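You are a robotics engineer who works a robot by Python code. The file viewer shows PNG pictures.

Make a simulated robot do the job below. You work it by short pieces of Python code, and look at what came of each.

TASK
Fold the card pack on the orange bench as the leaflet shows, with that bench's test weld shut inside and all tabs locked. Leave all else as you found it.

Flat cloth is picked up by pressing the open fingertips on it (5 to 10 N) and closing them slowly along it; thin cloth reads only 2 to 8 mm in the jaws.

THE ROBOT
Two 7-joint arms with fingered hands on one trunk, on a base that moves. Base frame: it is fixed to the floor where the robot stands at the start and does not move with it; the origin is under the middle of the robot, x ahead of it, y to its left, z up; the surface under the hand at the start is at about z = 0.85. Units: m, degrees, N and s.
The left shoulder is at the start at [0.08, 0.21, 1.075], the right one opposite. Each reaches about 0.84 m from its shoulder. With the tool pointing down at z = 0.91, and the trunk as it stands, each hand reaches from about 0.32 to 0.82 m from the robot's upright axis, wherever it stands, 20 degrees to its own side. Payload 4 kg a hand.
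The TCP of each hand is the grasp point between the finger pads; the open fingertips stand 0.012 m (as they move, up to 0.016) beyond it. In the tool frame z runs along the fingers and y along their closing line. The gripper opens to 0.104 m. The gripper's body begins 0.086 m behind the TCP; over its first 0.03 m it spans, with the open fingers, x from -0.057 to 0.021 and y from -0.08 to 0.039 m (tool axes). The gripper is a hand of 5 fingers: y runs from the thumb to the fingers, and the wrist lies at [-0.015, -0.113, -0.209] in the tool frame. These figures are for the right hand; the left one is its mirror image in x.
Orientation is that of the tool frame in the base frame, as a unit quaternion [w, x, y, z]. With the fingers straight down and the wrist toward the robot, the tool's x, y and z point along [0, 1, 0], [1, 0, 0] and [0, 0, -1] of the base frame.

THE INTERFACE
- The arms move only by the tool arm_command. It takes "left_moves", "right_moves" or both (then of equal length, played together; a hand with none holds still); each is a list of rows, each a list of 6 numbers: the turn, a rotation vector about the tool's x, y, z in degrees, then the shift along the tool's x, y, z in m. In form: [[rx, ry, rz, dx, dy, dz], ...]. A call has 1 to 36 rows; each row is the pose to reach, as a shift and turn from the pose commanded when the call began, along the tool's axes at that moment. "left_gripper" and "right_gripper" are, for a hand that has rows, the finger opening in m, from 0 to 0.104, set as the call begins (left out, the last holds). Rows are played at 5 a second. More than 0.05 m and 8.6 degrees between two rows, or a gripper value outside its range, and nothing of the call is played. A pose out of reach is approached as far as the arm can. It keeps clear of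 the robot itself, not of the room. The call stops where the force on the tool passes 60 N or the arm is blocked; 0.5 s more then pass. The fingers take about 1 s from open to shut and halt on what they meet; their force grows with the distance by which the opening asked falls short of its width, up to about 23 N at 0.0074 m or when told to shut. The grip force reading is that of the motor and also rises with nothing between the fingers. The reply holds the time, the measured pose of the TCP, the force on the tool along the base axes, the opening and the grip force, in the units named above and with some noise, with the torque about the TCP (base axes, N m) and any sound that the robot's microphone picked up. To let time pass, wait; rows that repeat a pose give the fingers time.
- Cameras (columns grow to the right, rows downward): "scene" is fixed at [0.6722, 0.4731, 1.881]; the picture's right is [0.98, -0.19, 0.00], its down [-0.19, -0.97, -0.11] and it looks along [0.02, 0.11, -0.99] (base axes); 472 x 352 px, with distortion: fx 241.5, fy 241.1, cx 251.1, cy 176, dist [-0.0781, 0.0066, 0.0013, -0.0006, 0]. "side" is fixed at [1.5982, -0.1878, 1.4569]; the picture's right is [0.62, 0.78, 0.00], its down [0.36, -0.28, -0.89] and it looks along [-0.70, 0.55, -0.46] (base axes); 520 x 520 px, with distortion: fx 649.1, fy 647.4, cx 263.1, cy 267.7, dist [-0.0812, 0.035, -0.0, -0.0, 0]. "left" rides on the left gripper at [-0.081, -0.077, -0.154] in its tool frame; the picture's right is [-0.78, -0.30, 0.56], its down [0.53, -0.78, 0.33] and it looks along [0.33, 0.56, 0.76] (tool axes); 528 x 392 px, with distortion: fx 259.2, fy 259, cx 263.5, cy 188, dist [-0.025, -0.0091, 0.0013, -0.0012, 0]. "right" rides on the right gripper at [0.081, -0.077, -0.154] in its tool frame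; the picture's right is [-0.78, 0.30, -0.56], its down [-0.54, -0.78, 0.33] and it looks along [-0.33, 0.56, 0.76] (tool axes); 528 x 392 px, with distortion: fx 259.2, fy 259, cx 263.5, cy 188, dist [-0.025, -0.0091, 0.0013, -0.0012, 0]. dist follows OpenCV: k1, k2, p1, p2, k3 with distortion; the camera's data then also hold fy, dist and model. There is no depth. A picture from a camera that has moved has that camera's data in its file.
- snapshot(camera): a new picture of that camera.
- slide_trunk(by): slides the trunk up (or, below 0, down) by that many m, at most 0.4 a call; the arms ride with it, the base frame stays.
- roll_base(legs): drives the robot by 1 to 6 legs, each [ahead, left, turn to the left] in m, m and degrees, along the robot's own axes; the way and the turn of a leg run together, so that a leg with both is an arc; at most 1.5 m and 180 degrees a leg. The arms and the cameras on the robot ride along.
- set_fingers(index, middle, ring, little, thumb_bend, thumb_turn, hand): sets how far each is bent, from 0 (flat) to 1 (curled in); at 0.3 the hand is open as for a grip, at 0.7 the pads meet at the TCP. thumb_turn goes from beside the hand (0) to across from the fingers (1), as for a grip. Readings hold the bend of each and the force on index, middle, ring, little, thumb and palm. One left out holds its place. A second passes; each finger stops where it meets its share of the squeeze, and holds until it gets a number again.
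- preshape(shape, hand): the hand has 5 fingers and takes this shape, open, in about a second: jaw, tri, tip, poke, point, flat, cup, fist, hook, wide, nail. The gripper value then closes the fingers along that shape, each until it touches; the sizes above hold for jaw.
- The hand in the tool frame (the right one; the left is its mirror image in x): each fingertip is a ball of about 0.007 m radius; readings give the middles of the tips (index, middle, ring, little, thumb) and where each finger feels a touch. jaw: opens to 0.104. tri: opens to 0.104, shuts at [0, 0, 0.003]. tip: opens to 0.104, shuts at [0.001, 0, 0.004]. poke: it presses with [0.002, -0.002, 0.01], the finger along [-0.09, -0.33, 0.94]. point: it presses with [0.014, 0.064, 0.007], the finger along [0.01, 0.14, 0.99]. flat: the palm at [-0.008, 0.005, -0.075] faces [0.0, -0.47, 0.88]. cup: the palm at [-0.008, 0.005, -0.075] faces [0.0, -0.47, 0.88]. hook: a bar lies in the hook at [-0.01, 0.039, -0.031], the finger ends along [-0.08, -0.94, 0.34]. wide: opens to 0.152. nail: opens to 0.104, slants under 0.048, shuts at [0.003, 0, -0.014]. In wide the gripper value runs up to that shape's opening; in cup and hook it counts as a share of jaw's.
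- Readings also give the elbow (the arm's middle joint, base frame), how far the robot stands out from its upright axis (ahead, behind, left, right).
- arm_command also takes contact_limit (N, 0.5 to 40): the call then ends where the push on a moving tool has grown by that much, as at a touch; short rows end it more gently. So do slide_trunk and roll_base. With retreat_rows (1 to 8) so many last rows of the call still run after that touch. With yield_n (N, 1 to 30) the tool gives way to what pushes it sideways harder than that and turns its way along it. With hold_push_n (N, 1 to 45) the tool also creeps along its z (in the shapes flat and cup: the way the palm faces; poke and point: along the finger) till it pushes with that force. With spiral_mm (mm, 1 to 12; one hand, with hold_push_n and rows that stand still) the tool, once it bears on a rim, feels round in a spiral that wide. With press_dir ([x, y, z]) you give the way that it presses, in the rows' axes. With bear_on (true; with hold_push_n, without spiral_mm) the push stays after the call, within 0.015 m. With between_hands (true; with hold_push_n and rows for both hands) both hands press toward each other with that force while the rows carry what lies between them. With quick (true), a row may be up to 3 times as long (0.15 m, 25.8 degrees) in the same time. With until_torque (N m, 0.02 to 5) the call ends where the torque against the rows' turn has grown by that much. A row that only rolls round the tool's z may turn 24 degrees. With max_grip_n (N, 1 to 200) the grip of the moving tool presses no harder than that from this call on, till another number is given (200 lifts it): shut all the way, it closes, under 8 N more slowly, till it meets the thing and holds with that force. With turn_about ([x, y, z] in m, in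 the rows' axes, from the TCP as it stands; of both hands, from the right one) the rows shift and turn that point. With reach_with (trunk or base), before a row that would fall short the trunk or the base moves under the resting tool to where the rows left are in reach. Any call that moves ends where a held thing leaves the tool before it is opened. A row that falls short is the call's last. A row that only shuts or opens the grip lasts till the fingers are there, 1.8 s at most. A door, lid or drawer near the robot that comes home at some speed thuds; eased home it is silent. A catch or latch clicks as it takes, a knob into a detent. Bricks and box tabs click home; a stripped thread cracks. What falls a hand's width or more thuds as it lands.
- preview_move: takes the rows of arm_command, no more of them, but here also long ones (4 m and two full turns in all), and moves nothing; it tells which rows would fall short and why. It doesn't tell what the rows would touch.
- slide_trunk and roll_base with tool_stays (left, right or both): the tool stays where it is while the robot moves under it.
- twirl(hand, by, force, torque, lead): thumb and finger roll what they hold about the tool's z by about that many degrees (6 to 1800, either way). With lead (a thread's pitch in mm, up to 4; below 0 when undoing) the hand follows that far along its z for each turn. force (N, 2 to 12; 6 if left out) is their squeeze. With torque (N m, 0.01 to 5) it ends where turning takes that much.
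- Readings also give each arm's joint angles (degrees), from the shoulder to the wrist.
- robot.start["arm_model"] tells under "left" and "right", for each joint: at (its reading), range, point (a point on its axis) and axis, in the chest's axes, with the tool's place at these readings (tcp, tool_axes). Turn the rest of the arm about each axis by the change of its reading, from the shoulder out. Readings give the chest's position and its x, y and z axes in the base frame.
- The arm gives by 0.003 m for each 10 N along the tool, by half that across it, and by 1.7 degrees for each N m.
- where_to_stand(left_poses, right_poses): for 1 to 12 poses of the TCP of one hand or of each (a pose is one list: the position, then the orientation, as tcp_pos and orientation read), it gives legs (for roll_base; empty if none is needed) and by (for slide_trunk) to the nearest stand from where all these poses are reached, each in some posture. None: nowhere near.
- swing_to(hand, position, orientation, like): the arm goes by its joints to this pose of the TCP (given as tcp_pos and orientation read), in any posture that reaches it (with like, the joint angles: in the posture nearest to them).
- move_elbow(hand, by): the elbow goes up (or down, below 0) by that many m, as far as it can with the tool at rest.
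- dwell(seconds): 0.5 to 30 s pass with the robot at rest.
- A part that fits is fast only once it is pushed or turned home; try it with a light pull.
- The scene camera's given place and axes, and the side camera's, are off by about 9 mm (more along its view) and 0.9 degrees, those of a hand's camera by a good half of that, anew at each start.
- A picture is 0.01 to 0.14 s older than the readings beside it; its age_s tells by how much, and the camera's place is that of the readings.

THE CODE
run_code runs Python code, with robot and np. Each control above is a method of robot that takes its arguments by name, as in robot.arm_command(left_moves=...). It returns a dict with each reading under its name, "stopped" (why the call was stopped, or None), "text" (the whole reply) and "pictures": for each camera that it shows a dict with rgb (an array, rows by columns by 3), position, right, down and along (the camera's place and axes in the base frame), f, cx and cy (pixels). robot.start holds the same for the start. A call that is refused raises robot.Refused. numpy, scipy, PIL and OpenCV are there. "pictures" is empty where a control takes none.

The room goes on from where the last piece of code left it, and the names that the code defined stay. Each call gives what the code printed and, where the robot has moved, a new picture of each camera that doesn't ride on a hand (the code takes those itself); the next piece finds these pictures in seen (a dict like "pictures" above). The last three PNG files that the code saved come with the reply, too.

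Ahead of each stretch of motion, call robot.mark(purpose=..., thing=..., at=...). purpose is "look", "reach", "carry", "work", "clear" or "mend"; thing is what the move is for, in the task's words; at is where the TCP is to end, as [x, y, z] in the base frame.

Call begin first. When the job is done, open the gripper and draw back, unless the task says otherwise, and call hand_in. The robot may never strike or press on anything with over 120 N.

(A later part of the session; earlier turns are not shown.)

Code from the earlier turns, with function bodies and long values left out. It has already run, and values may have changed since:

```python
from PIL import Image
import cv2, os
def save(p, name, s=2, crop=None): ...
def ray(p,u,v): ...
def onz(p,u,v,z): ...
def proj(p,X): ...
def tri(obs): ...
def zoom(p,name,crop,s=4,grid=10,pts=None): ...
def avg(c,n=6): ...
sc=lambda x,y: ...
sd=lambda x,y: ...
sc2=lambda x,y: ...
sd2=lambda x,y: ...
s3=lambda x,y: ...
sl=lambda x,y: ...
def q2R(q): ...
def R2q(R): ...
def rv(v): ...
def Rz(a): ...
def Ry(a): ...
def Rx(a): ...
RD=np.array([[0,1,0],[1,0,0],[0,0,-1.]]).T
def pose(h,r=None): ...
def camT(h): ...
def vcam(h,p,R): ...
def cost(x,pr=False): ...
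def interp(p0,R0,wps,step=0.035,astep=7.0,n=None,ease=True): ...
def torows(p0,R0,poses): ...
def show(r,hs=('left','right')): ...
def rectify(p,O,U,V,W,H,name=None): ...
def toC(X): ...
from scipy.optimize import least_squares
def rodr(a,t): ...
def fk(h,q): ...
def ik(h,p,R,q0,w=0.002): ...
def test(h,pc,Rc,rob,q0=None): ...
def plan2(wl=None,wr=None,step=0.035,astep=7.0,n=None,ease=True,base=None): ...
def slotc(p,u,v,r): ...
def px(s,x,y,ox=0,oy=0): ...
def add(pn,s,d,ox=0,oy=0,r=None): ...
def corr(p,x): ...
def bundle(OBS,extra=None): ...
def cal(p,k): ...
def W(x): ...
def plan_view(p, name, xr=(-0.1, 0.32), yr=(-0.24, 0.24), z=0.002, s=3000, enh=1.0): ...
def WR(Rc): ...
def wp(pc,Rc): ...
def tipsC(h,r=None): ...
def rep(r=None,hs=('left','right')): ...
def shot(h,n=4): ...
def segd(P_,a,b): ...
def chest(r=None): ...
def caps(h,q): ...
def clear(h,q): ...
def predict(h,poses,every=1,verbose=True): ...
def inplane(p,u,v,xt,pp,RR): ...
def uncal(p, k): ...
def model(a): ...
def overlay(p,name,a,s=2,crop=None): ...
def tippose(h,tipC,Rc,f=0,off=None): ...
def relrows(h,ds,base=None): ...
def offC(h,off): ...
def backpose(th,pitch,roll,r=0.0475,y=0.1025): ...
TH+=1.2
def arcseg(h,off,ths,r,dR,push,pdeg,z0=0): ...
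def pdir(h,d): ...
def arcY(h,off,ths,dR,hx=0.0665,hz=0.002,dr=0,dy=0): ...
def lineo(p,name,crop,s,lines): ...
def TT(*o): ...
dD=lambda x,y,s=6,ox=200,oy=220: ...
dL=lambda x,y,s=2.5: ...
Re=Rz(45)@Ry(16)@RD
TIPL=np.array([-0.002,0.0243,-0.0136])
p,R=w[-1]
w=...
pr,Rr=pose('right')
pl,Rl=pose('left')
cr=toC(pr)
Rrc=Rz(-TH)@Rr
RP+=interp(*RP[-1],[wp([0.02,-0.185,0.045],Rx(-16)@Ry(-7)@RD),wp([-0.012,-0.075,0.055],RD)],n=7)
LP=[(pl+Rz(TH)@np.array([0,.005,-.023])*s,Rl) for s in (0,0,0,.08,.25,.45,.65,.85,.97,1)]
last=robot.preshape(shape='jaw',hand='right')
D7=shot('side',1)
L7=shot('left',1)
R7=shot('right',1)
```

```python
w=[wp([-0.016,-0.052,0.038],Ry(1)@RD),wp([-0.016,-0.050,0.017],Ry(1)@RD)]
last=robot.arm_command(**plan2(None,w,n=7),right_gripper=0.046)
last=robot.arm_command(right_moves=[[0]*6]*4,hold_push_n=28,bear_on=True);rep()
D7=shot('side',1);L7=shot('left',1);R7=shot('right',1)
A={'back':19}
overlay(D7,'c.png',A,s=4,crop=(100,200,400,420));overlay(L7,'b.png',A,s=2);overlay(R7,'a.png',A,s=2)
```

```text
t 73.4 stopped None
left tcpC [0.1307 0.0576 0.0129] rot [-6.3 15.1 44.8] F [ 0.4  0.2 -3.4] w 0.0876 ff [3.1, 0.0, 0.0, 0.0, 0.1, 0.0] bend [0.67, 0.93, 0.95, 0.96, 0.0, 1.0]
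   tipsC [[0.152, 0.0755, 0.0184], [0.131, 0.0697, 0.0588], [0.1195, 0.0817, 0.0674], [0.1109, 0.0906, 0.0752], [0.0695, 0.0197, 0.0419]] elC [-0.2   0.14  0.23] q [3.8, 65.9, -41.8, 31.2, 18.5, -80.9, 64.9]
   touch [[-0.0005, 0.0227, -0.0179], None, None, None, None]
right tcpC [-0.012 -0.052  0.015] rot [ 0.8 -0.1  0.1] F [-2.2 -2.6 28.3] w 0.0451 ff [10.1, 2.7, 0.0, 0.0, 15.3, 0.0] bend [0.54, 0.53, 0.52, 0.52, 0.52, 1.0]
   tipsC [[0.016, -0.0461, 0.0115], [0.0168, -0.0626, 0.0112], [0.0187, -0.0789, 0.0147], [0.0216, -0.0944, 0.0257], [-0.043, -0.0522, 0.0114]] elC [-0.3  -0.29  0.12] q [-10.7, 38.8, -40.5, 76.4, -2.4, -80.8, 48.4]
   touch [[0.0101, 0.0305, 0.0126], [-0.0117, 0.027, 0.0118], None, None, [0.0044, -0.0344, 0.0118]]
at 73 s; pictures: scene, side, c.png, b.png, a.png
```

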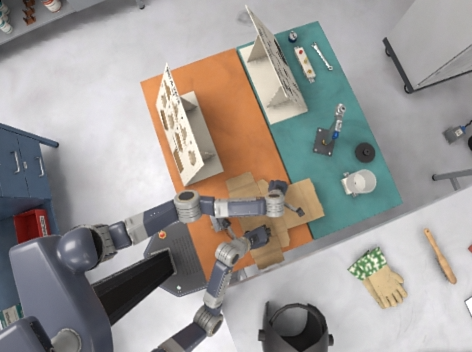

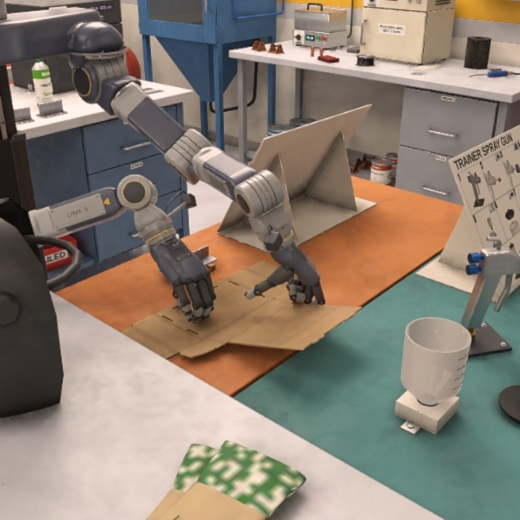

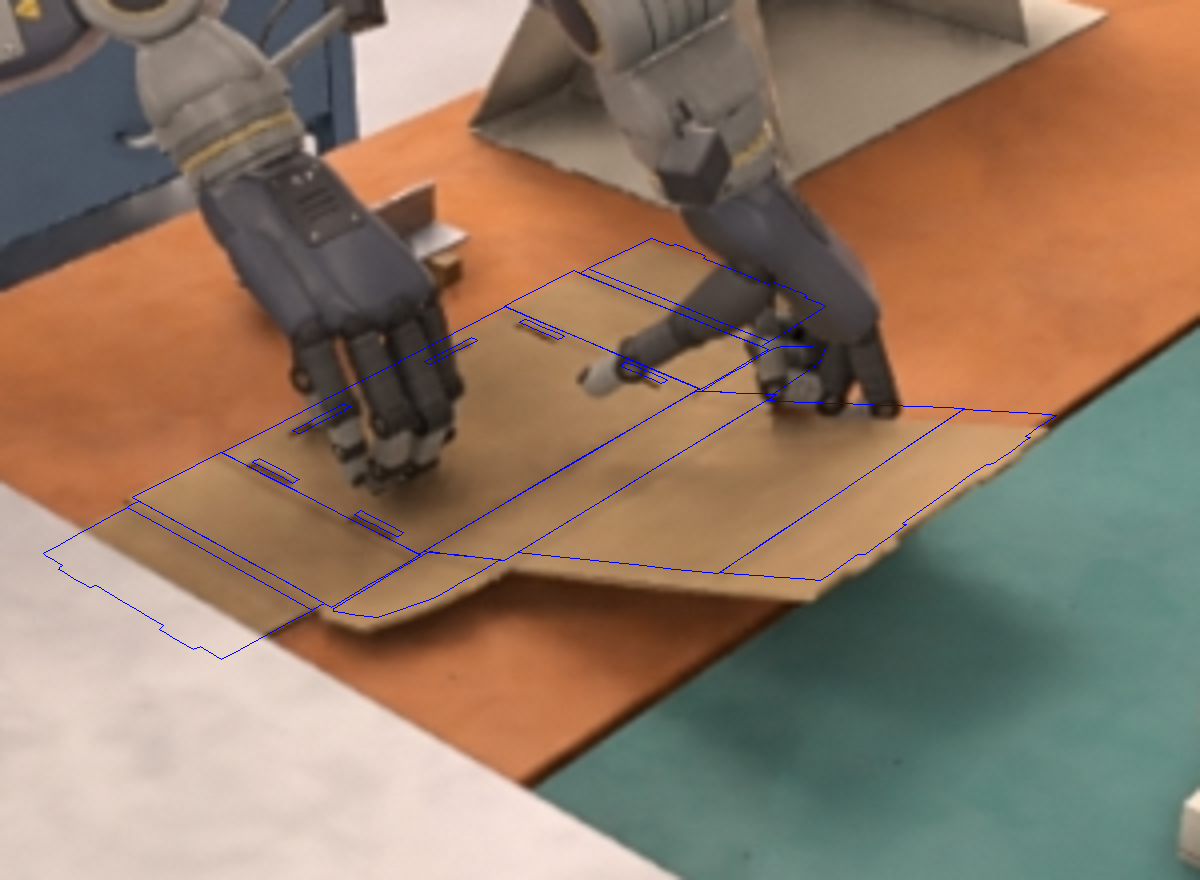

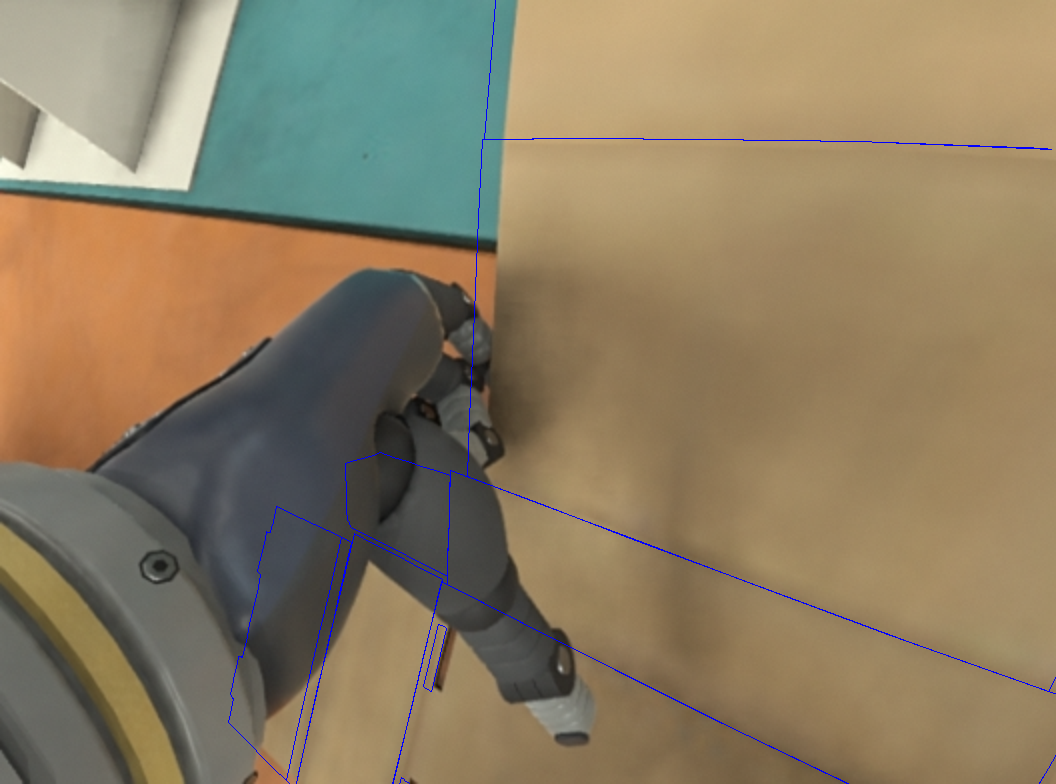

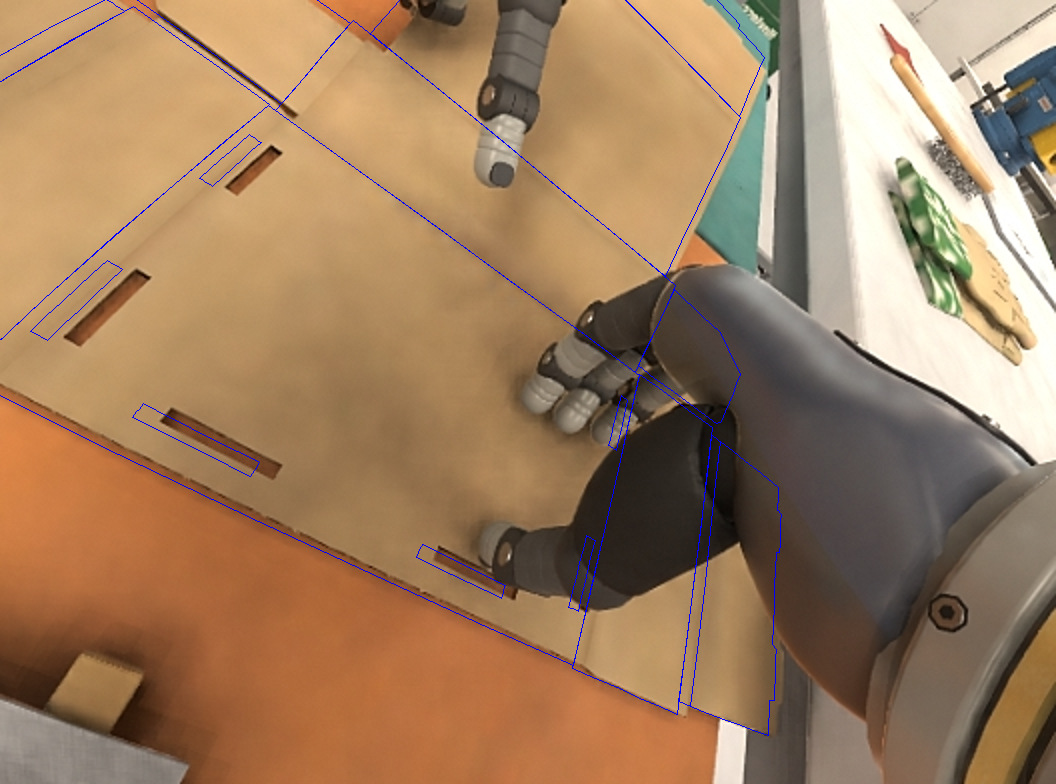

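```python
C0=W([0,-0.0045,0])
def seg(a,b,r0,r1,n=4): return [(np.array(a)+(np.array(b)-np.array(a))*t,r0+(r1-r0)*t) for t in np.linspace(0,1,n)]
HN={'idx_dist':seg((-.003,.042,-.019),(-.0025,.033,-.016),.008,.007,2),'idx_mid':seg((-.004,.054,-.04),(-.003,.042,-.019),.0088,.0075),'idx_prox':seg((-.006,.033,-.078),(-.004,.054,-.04),.011,.0088),
 'mid':seg((.009,.02,-.031),(.009,-.004,-.03),.009,.008,3)+seg((.011,.033,-.078),(.009,.02,-.031),.011,.009),'ring':seg((.026,.016,-.035),(.025,-.008,-.037),.009,.008,3),'little':seg((.042,.012,-.045),(.038,-.01,-.046),.009,.008,3),
 'palm':seg((-.010,.02,-.09),(-.008,-.04,-.135),.014,.018),'wrist':seg((.015,-.06,-.14),(.015,-.113,-.209),.038,.045),'cam':seg((-.081,-.077,-.154),(-.03,-.085,-.17),.022,.01,3)}
THUMB={'ext':seg((-.005,-.03,-.09),(.005,-.052,-.05),.016,.012)+seg((.005,-.052,-.05),(.0164,-.0745,-.008),.012,.008),
 'nail':seg((-.005,-.025,-.09),(-.003,-.04,-.052),.016,.012)+seg((-.003,-.04,-.052),(-.001,-.043,-.021),.011,.009,3)+seg((-.001,-.043,-.021),(-.001,-.025,-.0148),.009,.008,2)}
def paneld(X,v):
    o=v[0];n=np.cross(v[1]-v[0],v[2]-v[0]);
    if np.linalg.norm(n)<1e-9: n=np.cross(v[1]-v[0],v[-1]-v[0])
    n/=np.linalg.norm(n);e1=(v[1]-v[0])/np.linalg.norm(v[1]-v[0]);e2=np.cross(n,e1)
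    poly=np.stack([(v-o)@e1,(v-o)@e2],1)*1000;x=X-o
    d=cv2.pointPolygonTest(poly.astype(np.float32),(float(x@e1*1000),float(x@e2*1000)),True)/1000
    return np.hypot(x@n,min(d,0))
def handclear(h,pR,A,parts,top=3):
    p,R=pR;M={k:v for k,v in model(A).items() if not k.startswith('slot')};out=[];s=np.array([1 if h=='left' else -1,1,1])
    for n,sp in parts.items():
        b=min((paneld(toC(p+R@(c*s)),v)-r,k) for c,r in sp for k,v in M.items()); out.append((round(float(b[0]),3),n,b[1]))
    return sorted(out)[:top]
def bpose(phi):
    yaw=np.interp(phi,[11,40,70,110],[45,40,28,22]);pit=np.interp(phi,[11,40,70,110],[16,6,-4,-12]);rol=np.interp(phi,[11,35,70,110],[0,4,20,24])
    y=np.interp(phi,[11,50],[.080,.078]);a=np.radians(phi)
    return tippose('left',[.0665+.087*np.cos(a),y,.002+.087*np.sin(a)],Rx(-rol)@Rz(yaw)@Ry(pit)@RD,off=TIPL)
phis=[14,20,28,37,46,55,64,73,82,90,96,102,110]
for f in phis: print(f,handclear('left',bpose(f),{'back':f+2,'lid':7},dict(HN,th=THUMB['ext'])))
_=predict('left',[bpose(f) for f in phis],every=2)
```

```text
14 [(0.003, 'idx_dist', 'lid'), (0.003, 'mid', 'lid'), (0.004, 'idx_mid', 'lid')]
20 [(0.003, 'idx_dist', 'lid'), (0.003, 'mid', 'lid'), (0.005, 'idx_mid', 'lid')]
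28 [(0.003, 'idx_prox', 'lid'), (0.003, 'mid', 'lid'), (0.004, 'idx_dist', 'lid')]
37 [(0.001, 'idx_prox', 'lid'), (0.002, 'mid', 'lid'), (0.005, 'idx_dist', 'lid')]
46 [(0.0, 'idx_prox', 'lid'), (0.001, 'mid', 'lid'), (0.005, 'idx_dist', 'lid')]
55 [(-0.001, 'idx_prox', 'lid'), (-0.001, 'mid', 'lid'), (0.006, 'idx_dist', 'lid')]
64 [(-0.002, 'mid', 'lid'), (-0.0, 'idx_prox', 'lid'), (0.003, 'palm', 'lid')]
73 [(-0.003, 'mid', 'lid'), (-0.003, 'palm', 'lid'), (0.001, 'idx_prox', 'lid')]
82 [(-0.008, 'palm', 'lid'), (-0.004, 'mid', 'lid'), (0.005, 'idx_prox', 'lid')]
90 [(-0.005, 'mid', 'lid'), (-0.005, 'palm', 'flap'), (0.008, 'idx_dist', 'lid')]
96 [(-0.01, 'palm', 'flap'), (-0.005, 'mid', 'lid'), (0.008, 'idx_dist', 'lid')]
102 [(-0.008, 'palm', 'flap'), (-0.005, 'mid', 'lid'), (0.008, 'idx_dist', 'lid')]
110 [(-0.011, 'palm', 'flap'), (-0.004, 'mid', 'lid'), (-0.002, 'th', 'flap')]
1 [0.127 0.062 0.024] err 0.000 0.0 [  6.  64. -43.  37.  17. -82.  65.] [(np.float64(0.075), 'elbow', 'stand'), (np.float64(0.093), 'fore', 'stand')]
3 [0.115 0.063 0.045] err 0.000 0.0 [ 11.  59. -44.  52.  15. -85.  65.] [(np.float64(0.062), 'elbow', 'stand'), (np.float64(0.08), 'fore', 'stand')]
5 [0.095 0.063 0.063] err 0.000 0.0 [ 19.  52. -44.  68.  16. -84.  61.] [(np.float64(0.055), 'elbow', 'stand'), (np.float64(0.068), 'fore', 'stand')]
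7 [0.071 0.064 0.074] err 0.000 0.0 [ 26.  44. -45.  82.  16. -81.  57.] [(np.float64(0.066), 'elbow', 'stand'), (np.float64(0.07), 'fore', 'stand')]
9 [0.046 0.065 0.076] err 0.000 0.0 [ 31.  38. -47.  91.  13. -80.  56.] [(np.float64(0.081), 'elbow', 'stand'), (np.float64(0.083), 'fore', 'stand')]
11 [0.028 0.065 0.073] err 0.000 0.0 [ 34.  33. -48.  97.  11. -78.  54.] [(np.float64(0.094), 'fore', 'stand'), (np.float64(0.096), 'elbow', 'stand')]
12 [0.017 0.065 0.069] err 0.000 0.0 [ 37.  29. -49. 100.   9. -76.  53.] [(np.float64(0.103), 'fore', 'stand'), (np.float64(0.109), 'elbow', 'stand')]
at 73 s; pictures: none, as the robot has not moved
```

```python
def bpose(phi):
    yaw=np.interp(phi,[11,40,70,110],[45,34,16,10]);pit=np.interp(phi,[11,40,70,110],[16,8,0,-6]);rol=np.interp(phi,[11,35,70,110],[0,8,25,27])
    y=np.interp(phi,[11,40,70],[.080,.080,.0815]);a=np.radians(phi)
    return tippose('left',[.0665+.087*np.cos(a),y,.002+.087*np.sin(a)],Rx(-rol)@Rz(yaw)@Ry(pit)@RD,off=TIPL)
for f in phis: print(f,handclear('left',bpose(f),{'back':f+2,'lid':7},dict(HN,th=THUMB['ext'])))
_=predict('left',[bpose(f) for f in phis],every=2)
for f in (70,90,110):
    p,R=bpose(f);print(f,toC(np.array(last['left_fingertips'])[4]@R.T+p),toC(p+R@[-.081,-.077,-.154]))
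print(toC(pose('right')[0]+pose('right')[1]@[.081,-.077,-.154]))
```

```text
14 [(0.003, 'idx_dist', 'lid'), (0.003, 'mid', 'lid'), (0.004, 'idx_mid', 'lid')]
20 [(0.003, 'idx_dist', 'lid'), (0.003, 'mid', 'lid'), (0.006, 'idx_mid', 'lid')]
28 [(0.002, 'mid', 'lid'), (0.004, 'idx_dist', 'lid'), (0.004, 'idx_prox', 'lid')]
37 [(0.002, 'mid', 'lid'), (0.003, 'idx_prox', 'lid'), (0.005, 'idx_dist', 'lid')]
46 [(0.001, 'mid', 'lid'), (0.003, 'idx_prox', 'lid'), (0.006, 'idx_dist', 'lid')]
55 [(0.0, 'mid', 'lid'), (0.004, 'idx_prox', 'lid'), (0.007, 'idx_dist', 'lid')]
64 [(0.001, 'mid', 'lid'), (0.007, 'idx_prox', 'lid'), (0.007, 'palm', 'lid')]
73 [(0.002, 'mid', 'lid'), (0.006, 'palm', 'lid'), (0.008, 'idx_dist', 'lid')]
82 [(0.002, 'mid', 'lid'), (0.005, 'palm', 'lid'), (0.009, 'idx_dist', 'lid')]
90 [(0.002, 'mid', 'lid'), (0.007, 'palm', 'lid'), (0.009, 'idx_dist', 'lid')]
96 [(0.002, 'mid', 'lid'), (0.007, 'palm', 'lid'), (0.009, 'idx_dist', 'lid')]
102 [(0.002, 'mid', 'lid'), (0.009, 'idx_dist', 'lid'), (0.009, 'palm', 'lid')]
110 [(0.001, 'mid', 'lid'), (0.003, 'th', 'lid'), (0.009, 'idx_dist', 'lid')]
1 [0.127 0.063 0.025] err 0.000 0.0 [  7.  64. -42.  38.  19. -81.  62.] [(np.float64(0.072), 'elbow', 'stand'), (np.float64(0.088), 'fore', 'stand')]
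3 [0.113 0.065 0.047] err 0.000 0.0 [ 14.  58. -42.  54.  20. -83.  57.] [(np.float64(0.056), 'elbow', 'stand'), (np.float64(0.07), 'fore', 'stand')]
5 [0.093 0.069 0.065] err 0.000 0.0 [ 23.  51. -41.  69.  25. -80.  48.] [(np.float64(0.055), 'fore', 'stand'), (np.float64(0.056), 'elbow', 'stand')]
7 [0.068 0.072 0.075] err 0.000 0.0 [ 31.  43. -39.  81.  30. -75.  38.] [(np.float64(0.047), 'fore', 'stand'), (np.float64(0.072), 'elbow', 'stand')]
9 [0.043 0.072 0.077] err 0.000 0.0 [ 35.  37. -40.  89.  29. -75.  36.] [(np.float64(0.056), 'fore', 'stand'), (np.float64(0.06), 'wrist', 'stand')]
11 [0.025 0.072 0.074] err 0.000 0.0 [ 38.  32. -41.  94.  28. -74.  34.] [(np.float64(0.058), 'wrist', 'stand'), (np.float64(0.062), 'fore', 'stand')]
12 [0.014 0.072 0.07 ] err 0.000 0.0 [ 40.  28. -42.  97.  27. -73.  31.] [(np.float64(0.057), 'wrist', 'stand'), (np.float64(0.065), 'fore', 'stand')]
70 [-0.0046  0.0707  0.0833] [0.0207 0.0467 0.2549]
90 [-0.0343  0.0733  0.0817] [-0.0215  0.0495  0.2547]
110 [-0.0635  0.0756  0.0695] [-0.0632  0.0529  0.2432]
[-0.0893  0.0313  0.17  ]
at 73 s; pictures: none, as the robot has not moved
```

```python
robot.mark(purpose='work',thing='fold the back wall up',at=bpose(102)[0].tolist())
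last=robot.arm_command(left_moves=torows(*pose('left'),[bpose(f) for f in (14,20,27,34,41,48,55,61,66)]));rep(hs=['left'])
if last['left_finger forces'][0]>1 and max(last['left_finger forces'][1:])<4:
    last=robot.arm_command(left_moves=torows(*pose('left'),[bpose(f) for f in (71,79,87,94,99,102)]));rep()
D7=shot('side',1);L7=shot('left',1);R7=shot('right',1)
A={'back':103,'lid':7}
overlay(D7,'c.png',A,s=4,crop=(80,150,380,420));overlay(L7,'b.png',A,s=2);overlay(R7,'a.png',A,s=2)
```

```text
t 75.7 stopped None
left tcpC [0.0775 0.0711 0.0723] rot [-22.8   4.8  17.6] F [ 1.9 -0.5 -2. ] w 0.0882 ff [2.2, 0.1, 0.0, 0.1, 0.1, 0.0] bend [0.66, 0.93, 0.95, 0.96, 0.0, 1.0]
   tipsC [[0.1028, 0.0814, 0.0813], [0.0719, 0.0956, 0.1126], [0.065, 0.1127, 0.1145], [0.0595, 0.1261, 0.1171], [0.0009, 0.0682, 0.0846]] elC [-0.29  0.22  0.14] q [28.6, 46.0, -40.9, 77.1, 29.3, -76.8, 41.8]
   touch [[-0.0011, 0.0214, -0.0152], None, None, None, None]
t 77.4 stopped None
left tcpC [0.0273 0.0703 0.0757] rot [-25.8  -2.2  12.3] F [ 1.7 -0.3  1.1] w 0.0879 ff [2.1, 0.0, 0.1, 0.1, 0.0, 0.0] bend [0.66, 0.93, 0.95, 0.96, 0.0, 1.0]
   tipsC [[0.0518, 0.0794, 0.0879], [0.0177, 0.0966, 0.1141], [0.0118, 0.1142, 0.1144], [0.0068, 0.128, 0.1158], [-0.0502, 0.0725, 0.077]] elC [-0.35  0.22  0.1 ] q [38.6, 32.8, -43.6, 94.6, 27.8, -73.9, 35.5]
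   touch [[0.0034, 0.0221, -0.0067], None, None, None, None]
right tcpC [-0.0122 -0.0457  0.0138] rot [0.6 0.2 0.1] F [-2.9  0.3 27.7] w 0.047 ff [11.5, 2.0, 0.0, 0.0, 14.0, 0.0] bend [0.49, 0.54, 0.52, 0.52, 0.53, 1.0]
   tipsC [[0.0233, -0.0391, 0.0088], [0.0161, -0.0569, 0.0094], [0.0185, -0.0726, 0.0134], [0.0214, -0.088, 0.0246], [-0.0433, -0.0463, 0.0109]] elC [-0.3  -0.28  0.12] q [-11.0, 39.2, -40.4, 75.9, -2.0, -80.9, 48.2]
   touch [[0.0107, 0.0368, 0.0116], [-0.01, 0.0259, 0.0121], None, None, [0.002, -0.0352, 0.0117]]
at 77 s; pictures: scene, side, c.png, b.png, a.png
```

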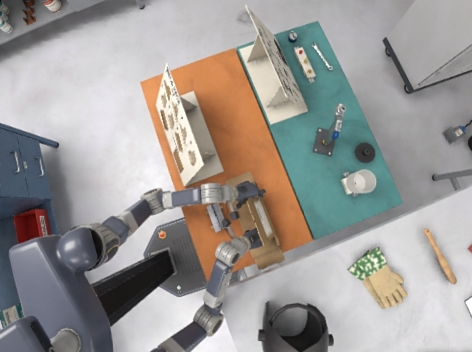

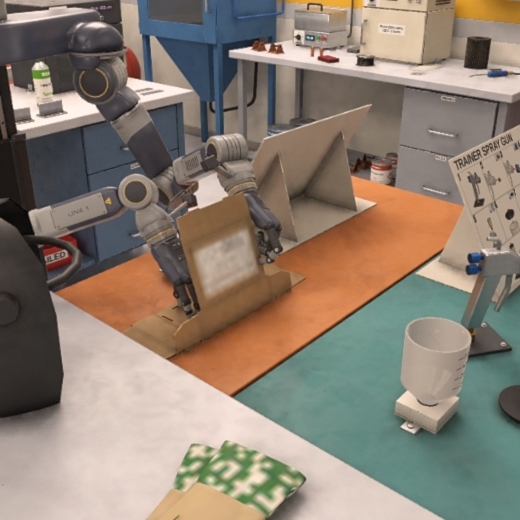

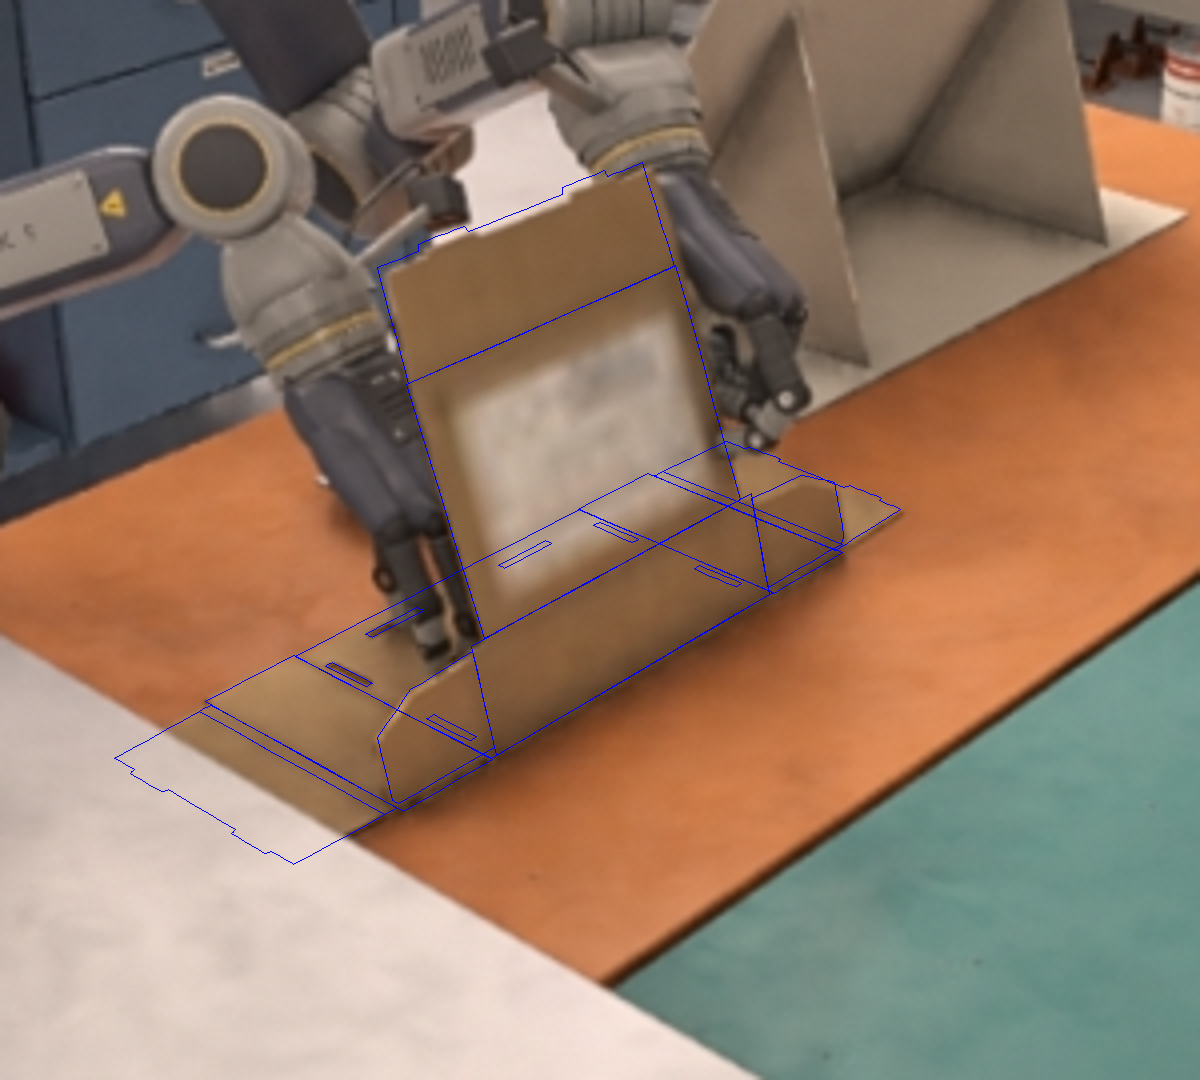

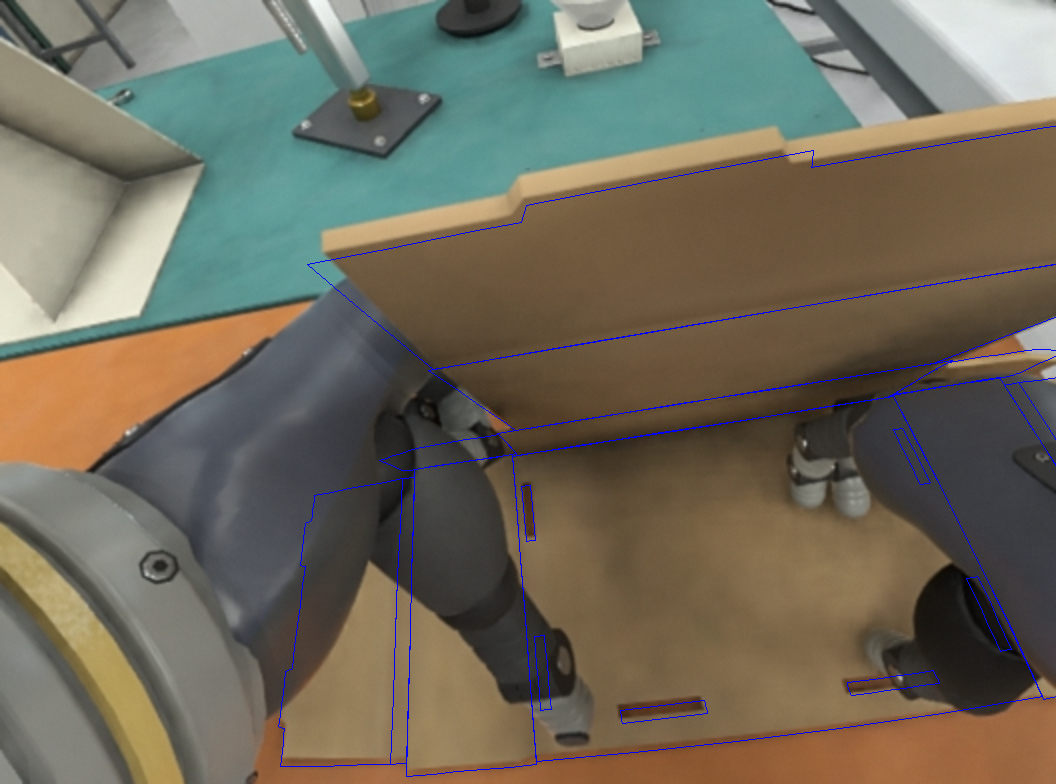

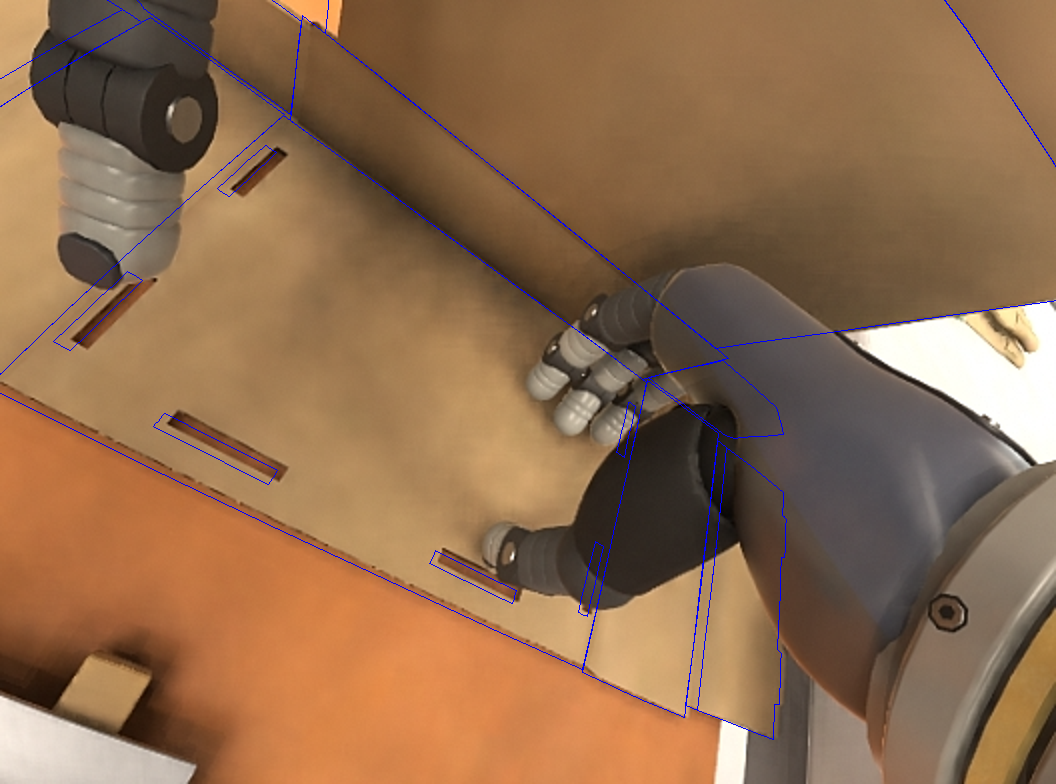

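```python
ps=[bpose(f) for f in (99,92,84,79)]
w=[tippose('left',[0.088,0.102,0.095],Rx(-20)@Rz(12)@RD,off=TIPL),tippose('left',[0.085,0.122,0.10],Rx(-12)@Rz(12)@RD,off=TIPL)]
ps+=interp(*ps[-1],w,n=4)
_=predict('left',ps,every=4)
robot.mark(purpose='reach',thing='left ear of the card pack',at=ps[-1][0].tolist())
last=robot.arm_command(left_moves=torows(*pose('left'),ps))
last=robot.preshape(shape='jaw',hand='left');rep(hs=['left'])
D7=shot('side',2);L7=shot('left',2);R7=shot('right',2)
A={'back':91,'lid':0}
overlay(D7,'c.png',A,s=4,crop=(80,150,380,420));overlay(L7,'b.png',A,s=2);overlay(R7,'a.png',A,s=2)
```

```text
3 [0.059 0.072 0.076] err 0.000 0.0 [ 33.  41. -42.  84.  31. -75.  39.] [(np.float64(0.048), 'fore', 'stand'), (np.float64(0.067), 'wrist', 'stand')]
7 [0.061 0.116 0.087] err 0.000 0.0 [ 35.  46. -45.  84.  27. -80.  33.] [(np.float64(0.041), 'fore', 'stand'), (np.float64(0.069), 'wrist', 'stand')]
t 80.9 stopped None
left tcpC [0.0612 0.1166 0.0865] rot [-12.3   1.2  12. ] F [-0.1  0.   0.2] w 0.0937 ff [0.0, 0.0, 0.0, 0.0, 0.0, 0.0] bend [0.33, 0.33, 0.35, 0.4, 0.34, 0.98]
   tipsC [[0.1169, 0.1219, 0.083], [0.1133, 0.1366, 0.0782], [0.1069, 0.1535, 0.0774], [0.0991, 0.1705, 0.0904], [0.0024, 0.105, 0.0874]] elC [-0.3   0.25  0.15] q [35.5, 46.4, -45.5, 84.0, 26.8, -80.3, 33.2]
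at 81 s; pictures: scene, side, c.png, b.png, a.png
```

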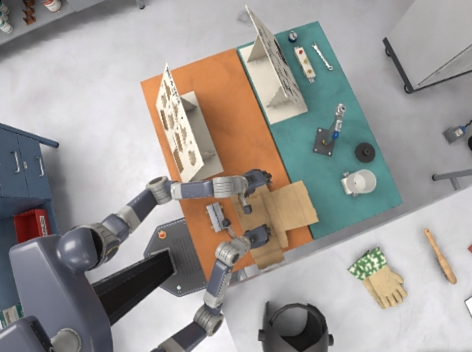

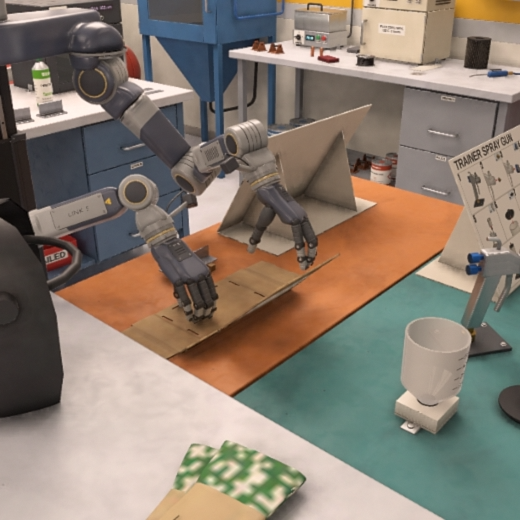

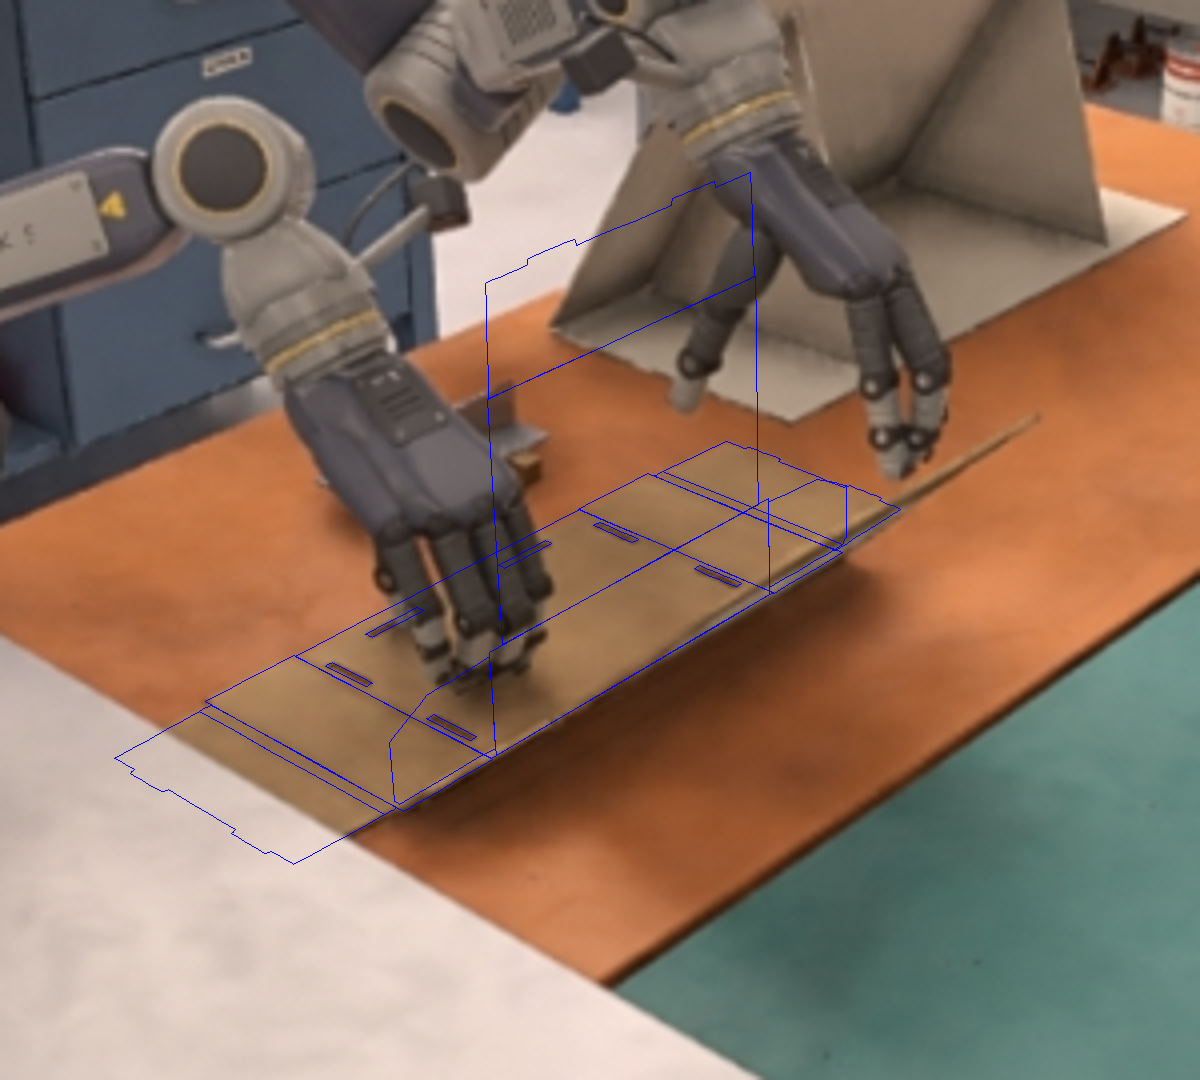

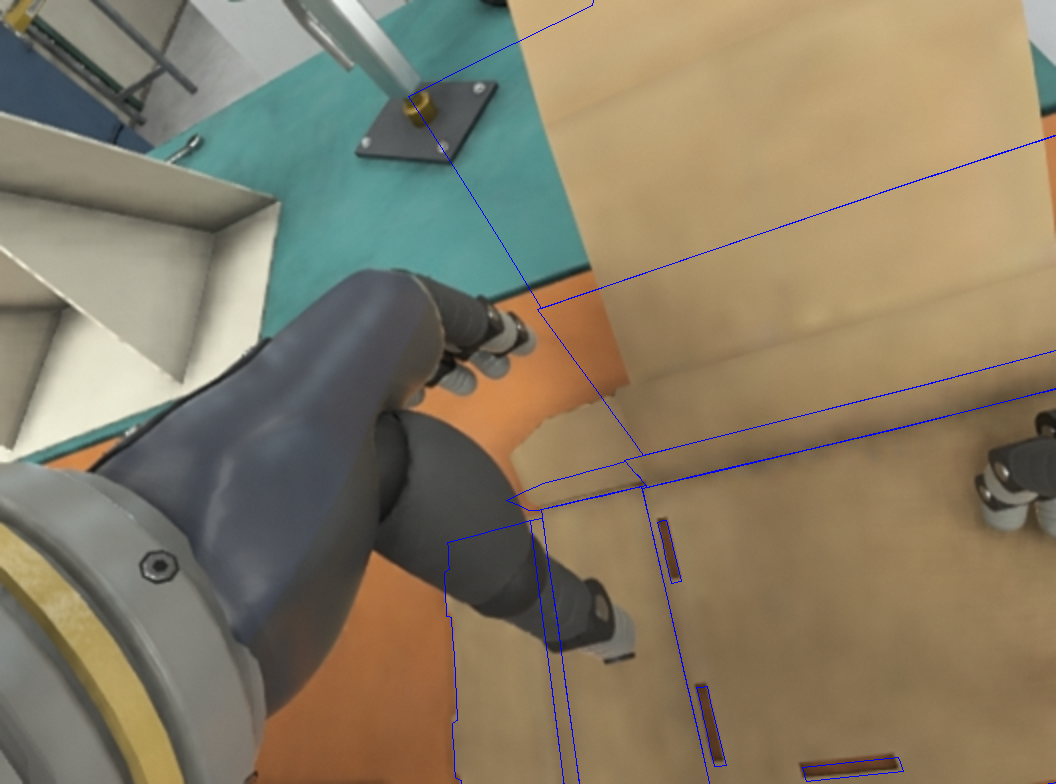

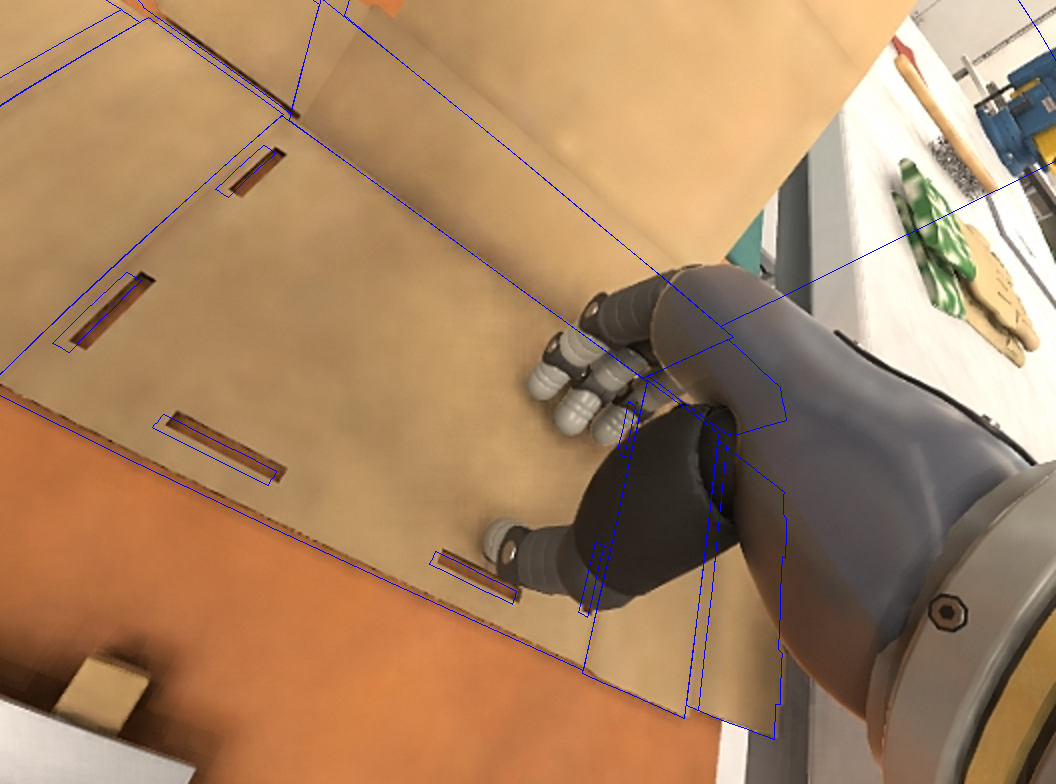

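```python
def fitang(obs,keys,A0):
    # obs: (pic, panel, vertex index, u, v)
    def f(x):
        M=model(dict(A0,**dict(zip(keys,x))))
        return np.concatenate([proj(p,W(M[k][i]))[0]-[u,v] for p,k,i,u,v in obs])
    s=least_squares(f,[A0.get(k,0.) for k in keys]);return dict(zip(keys,s.x.round(1))),s.fun.round(1)
print(fitang([(D7,'flap',10,80+1038/4-.5,150+416/4-.5),(L7,'lid',3,628/2,383/2),(L7,'lid',2,545/2,125/2)],['back','lid'],{'back':38}))
last=robot.dwell(seconds=5)
D8=shot('side',2);L8=shot('left',2)
a=np.hstack([L7['rgb'][:260,200:400],L8['rgb'][:260,200:400]]);Image.fromarray(a).resize((a.shape[1]*3,a.shape[0]*3),Image.BICUBIC).save('a.png')
overlay(D8,'c.png',{'back':38},s=4,crop=(80,150,380,420))
```

```text
({'back': np.float64(40.3), 'lid': np.float64(4.9)}, array([ 1.6, -0.6,  0.9, -0.7, -1.7, -0.1]))
at 86 s; pictures: scene, side, a.png, c.png
```

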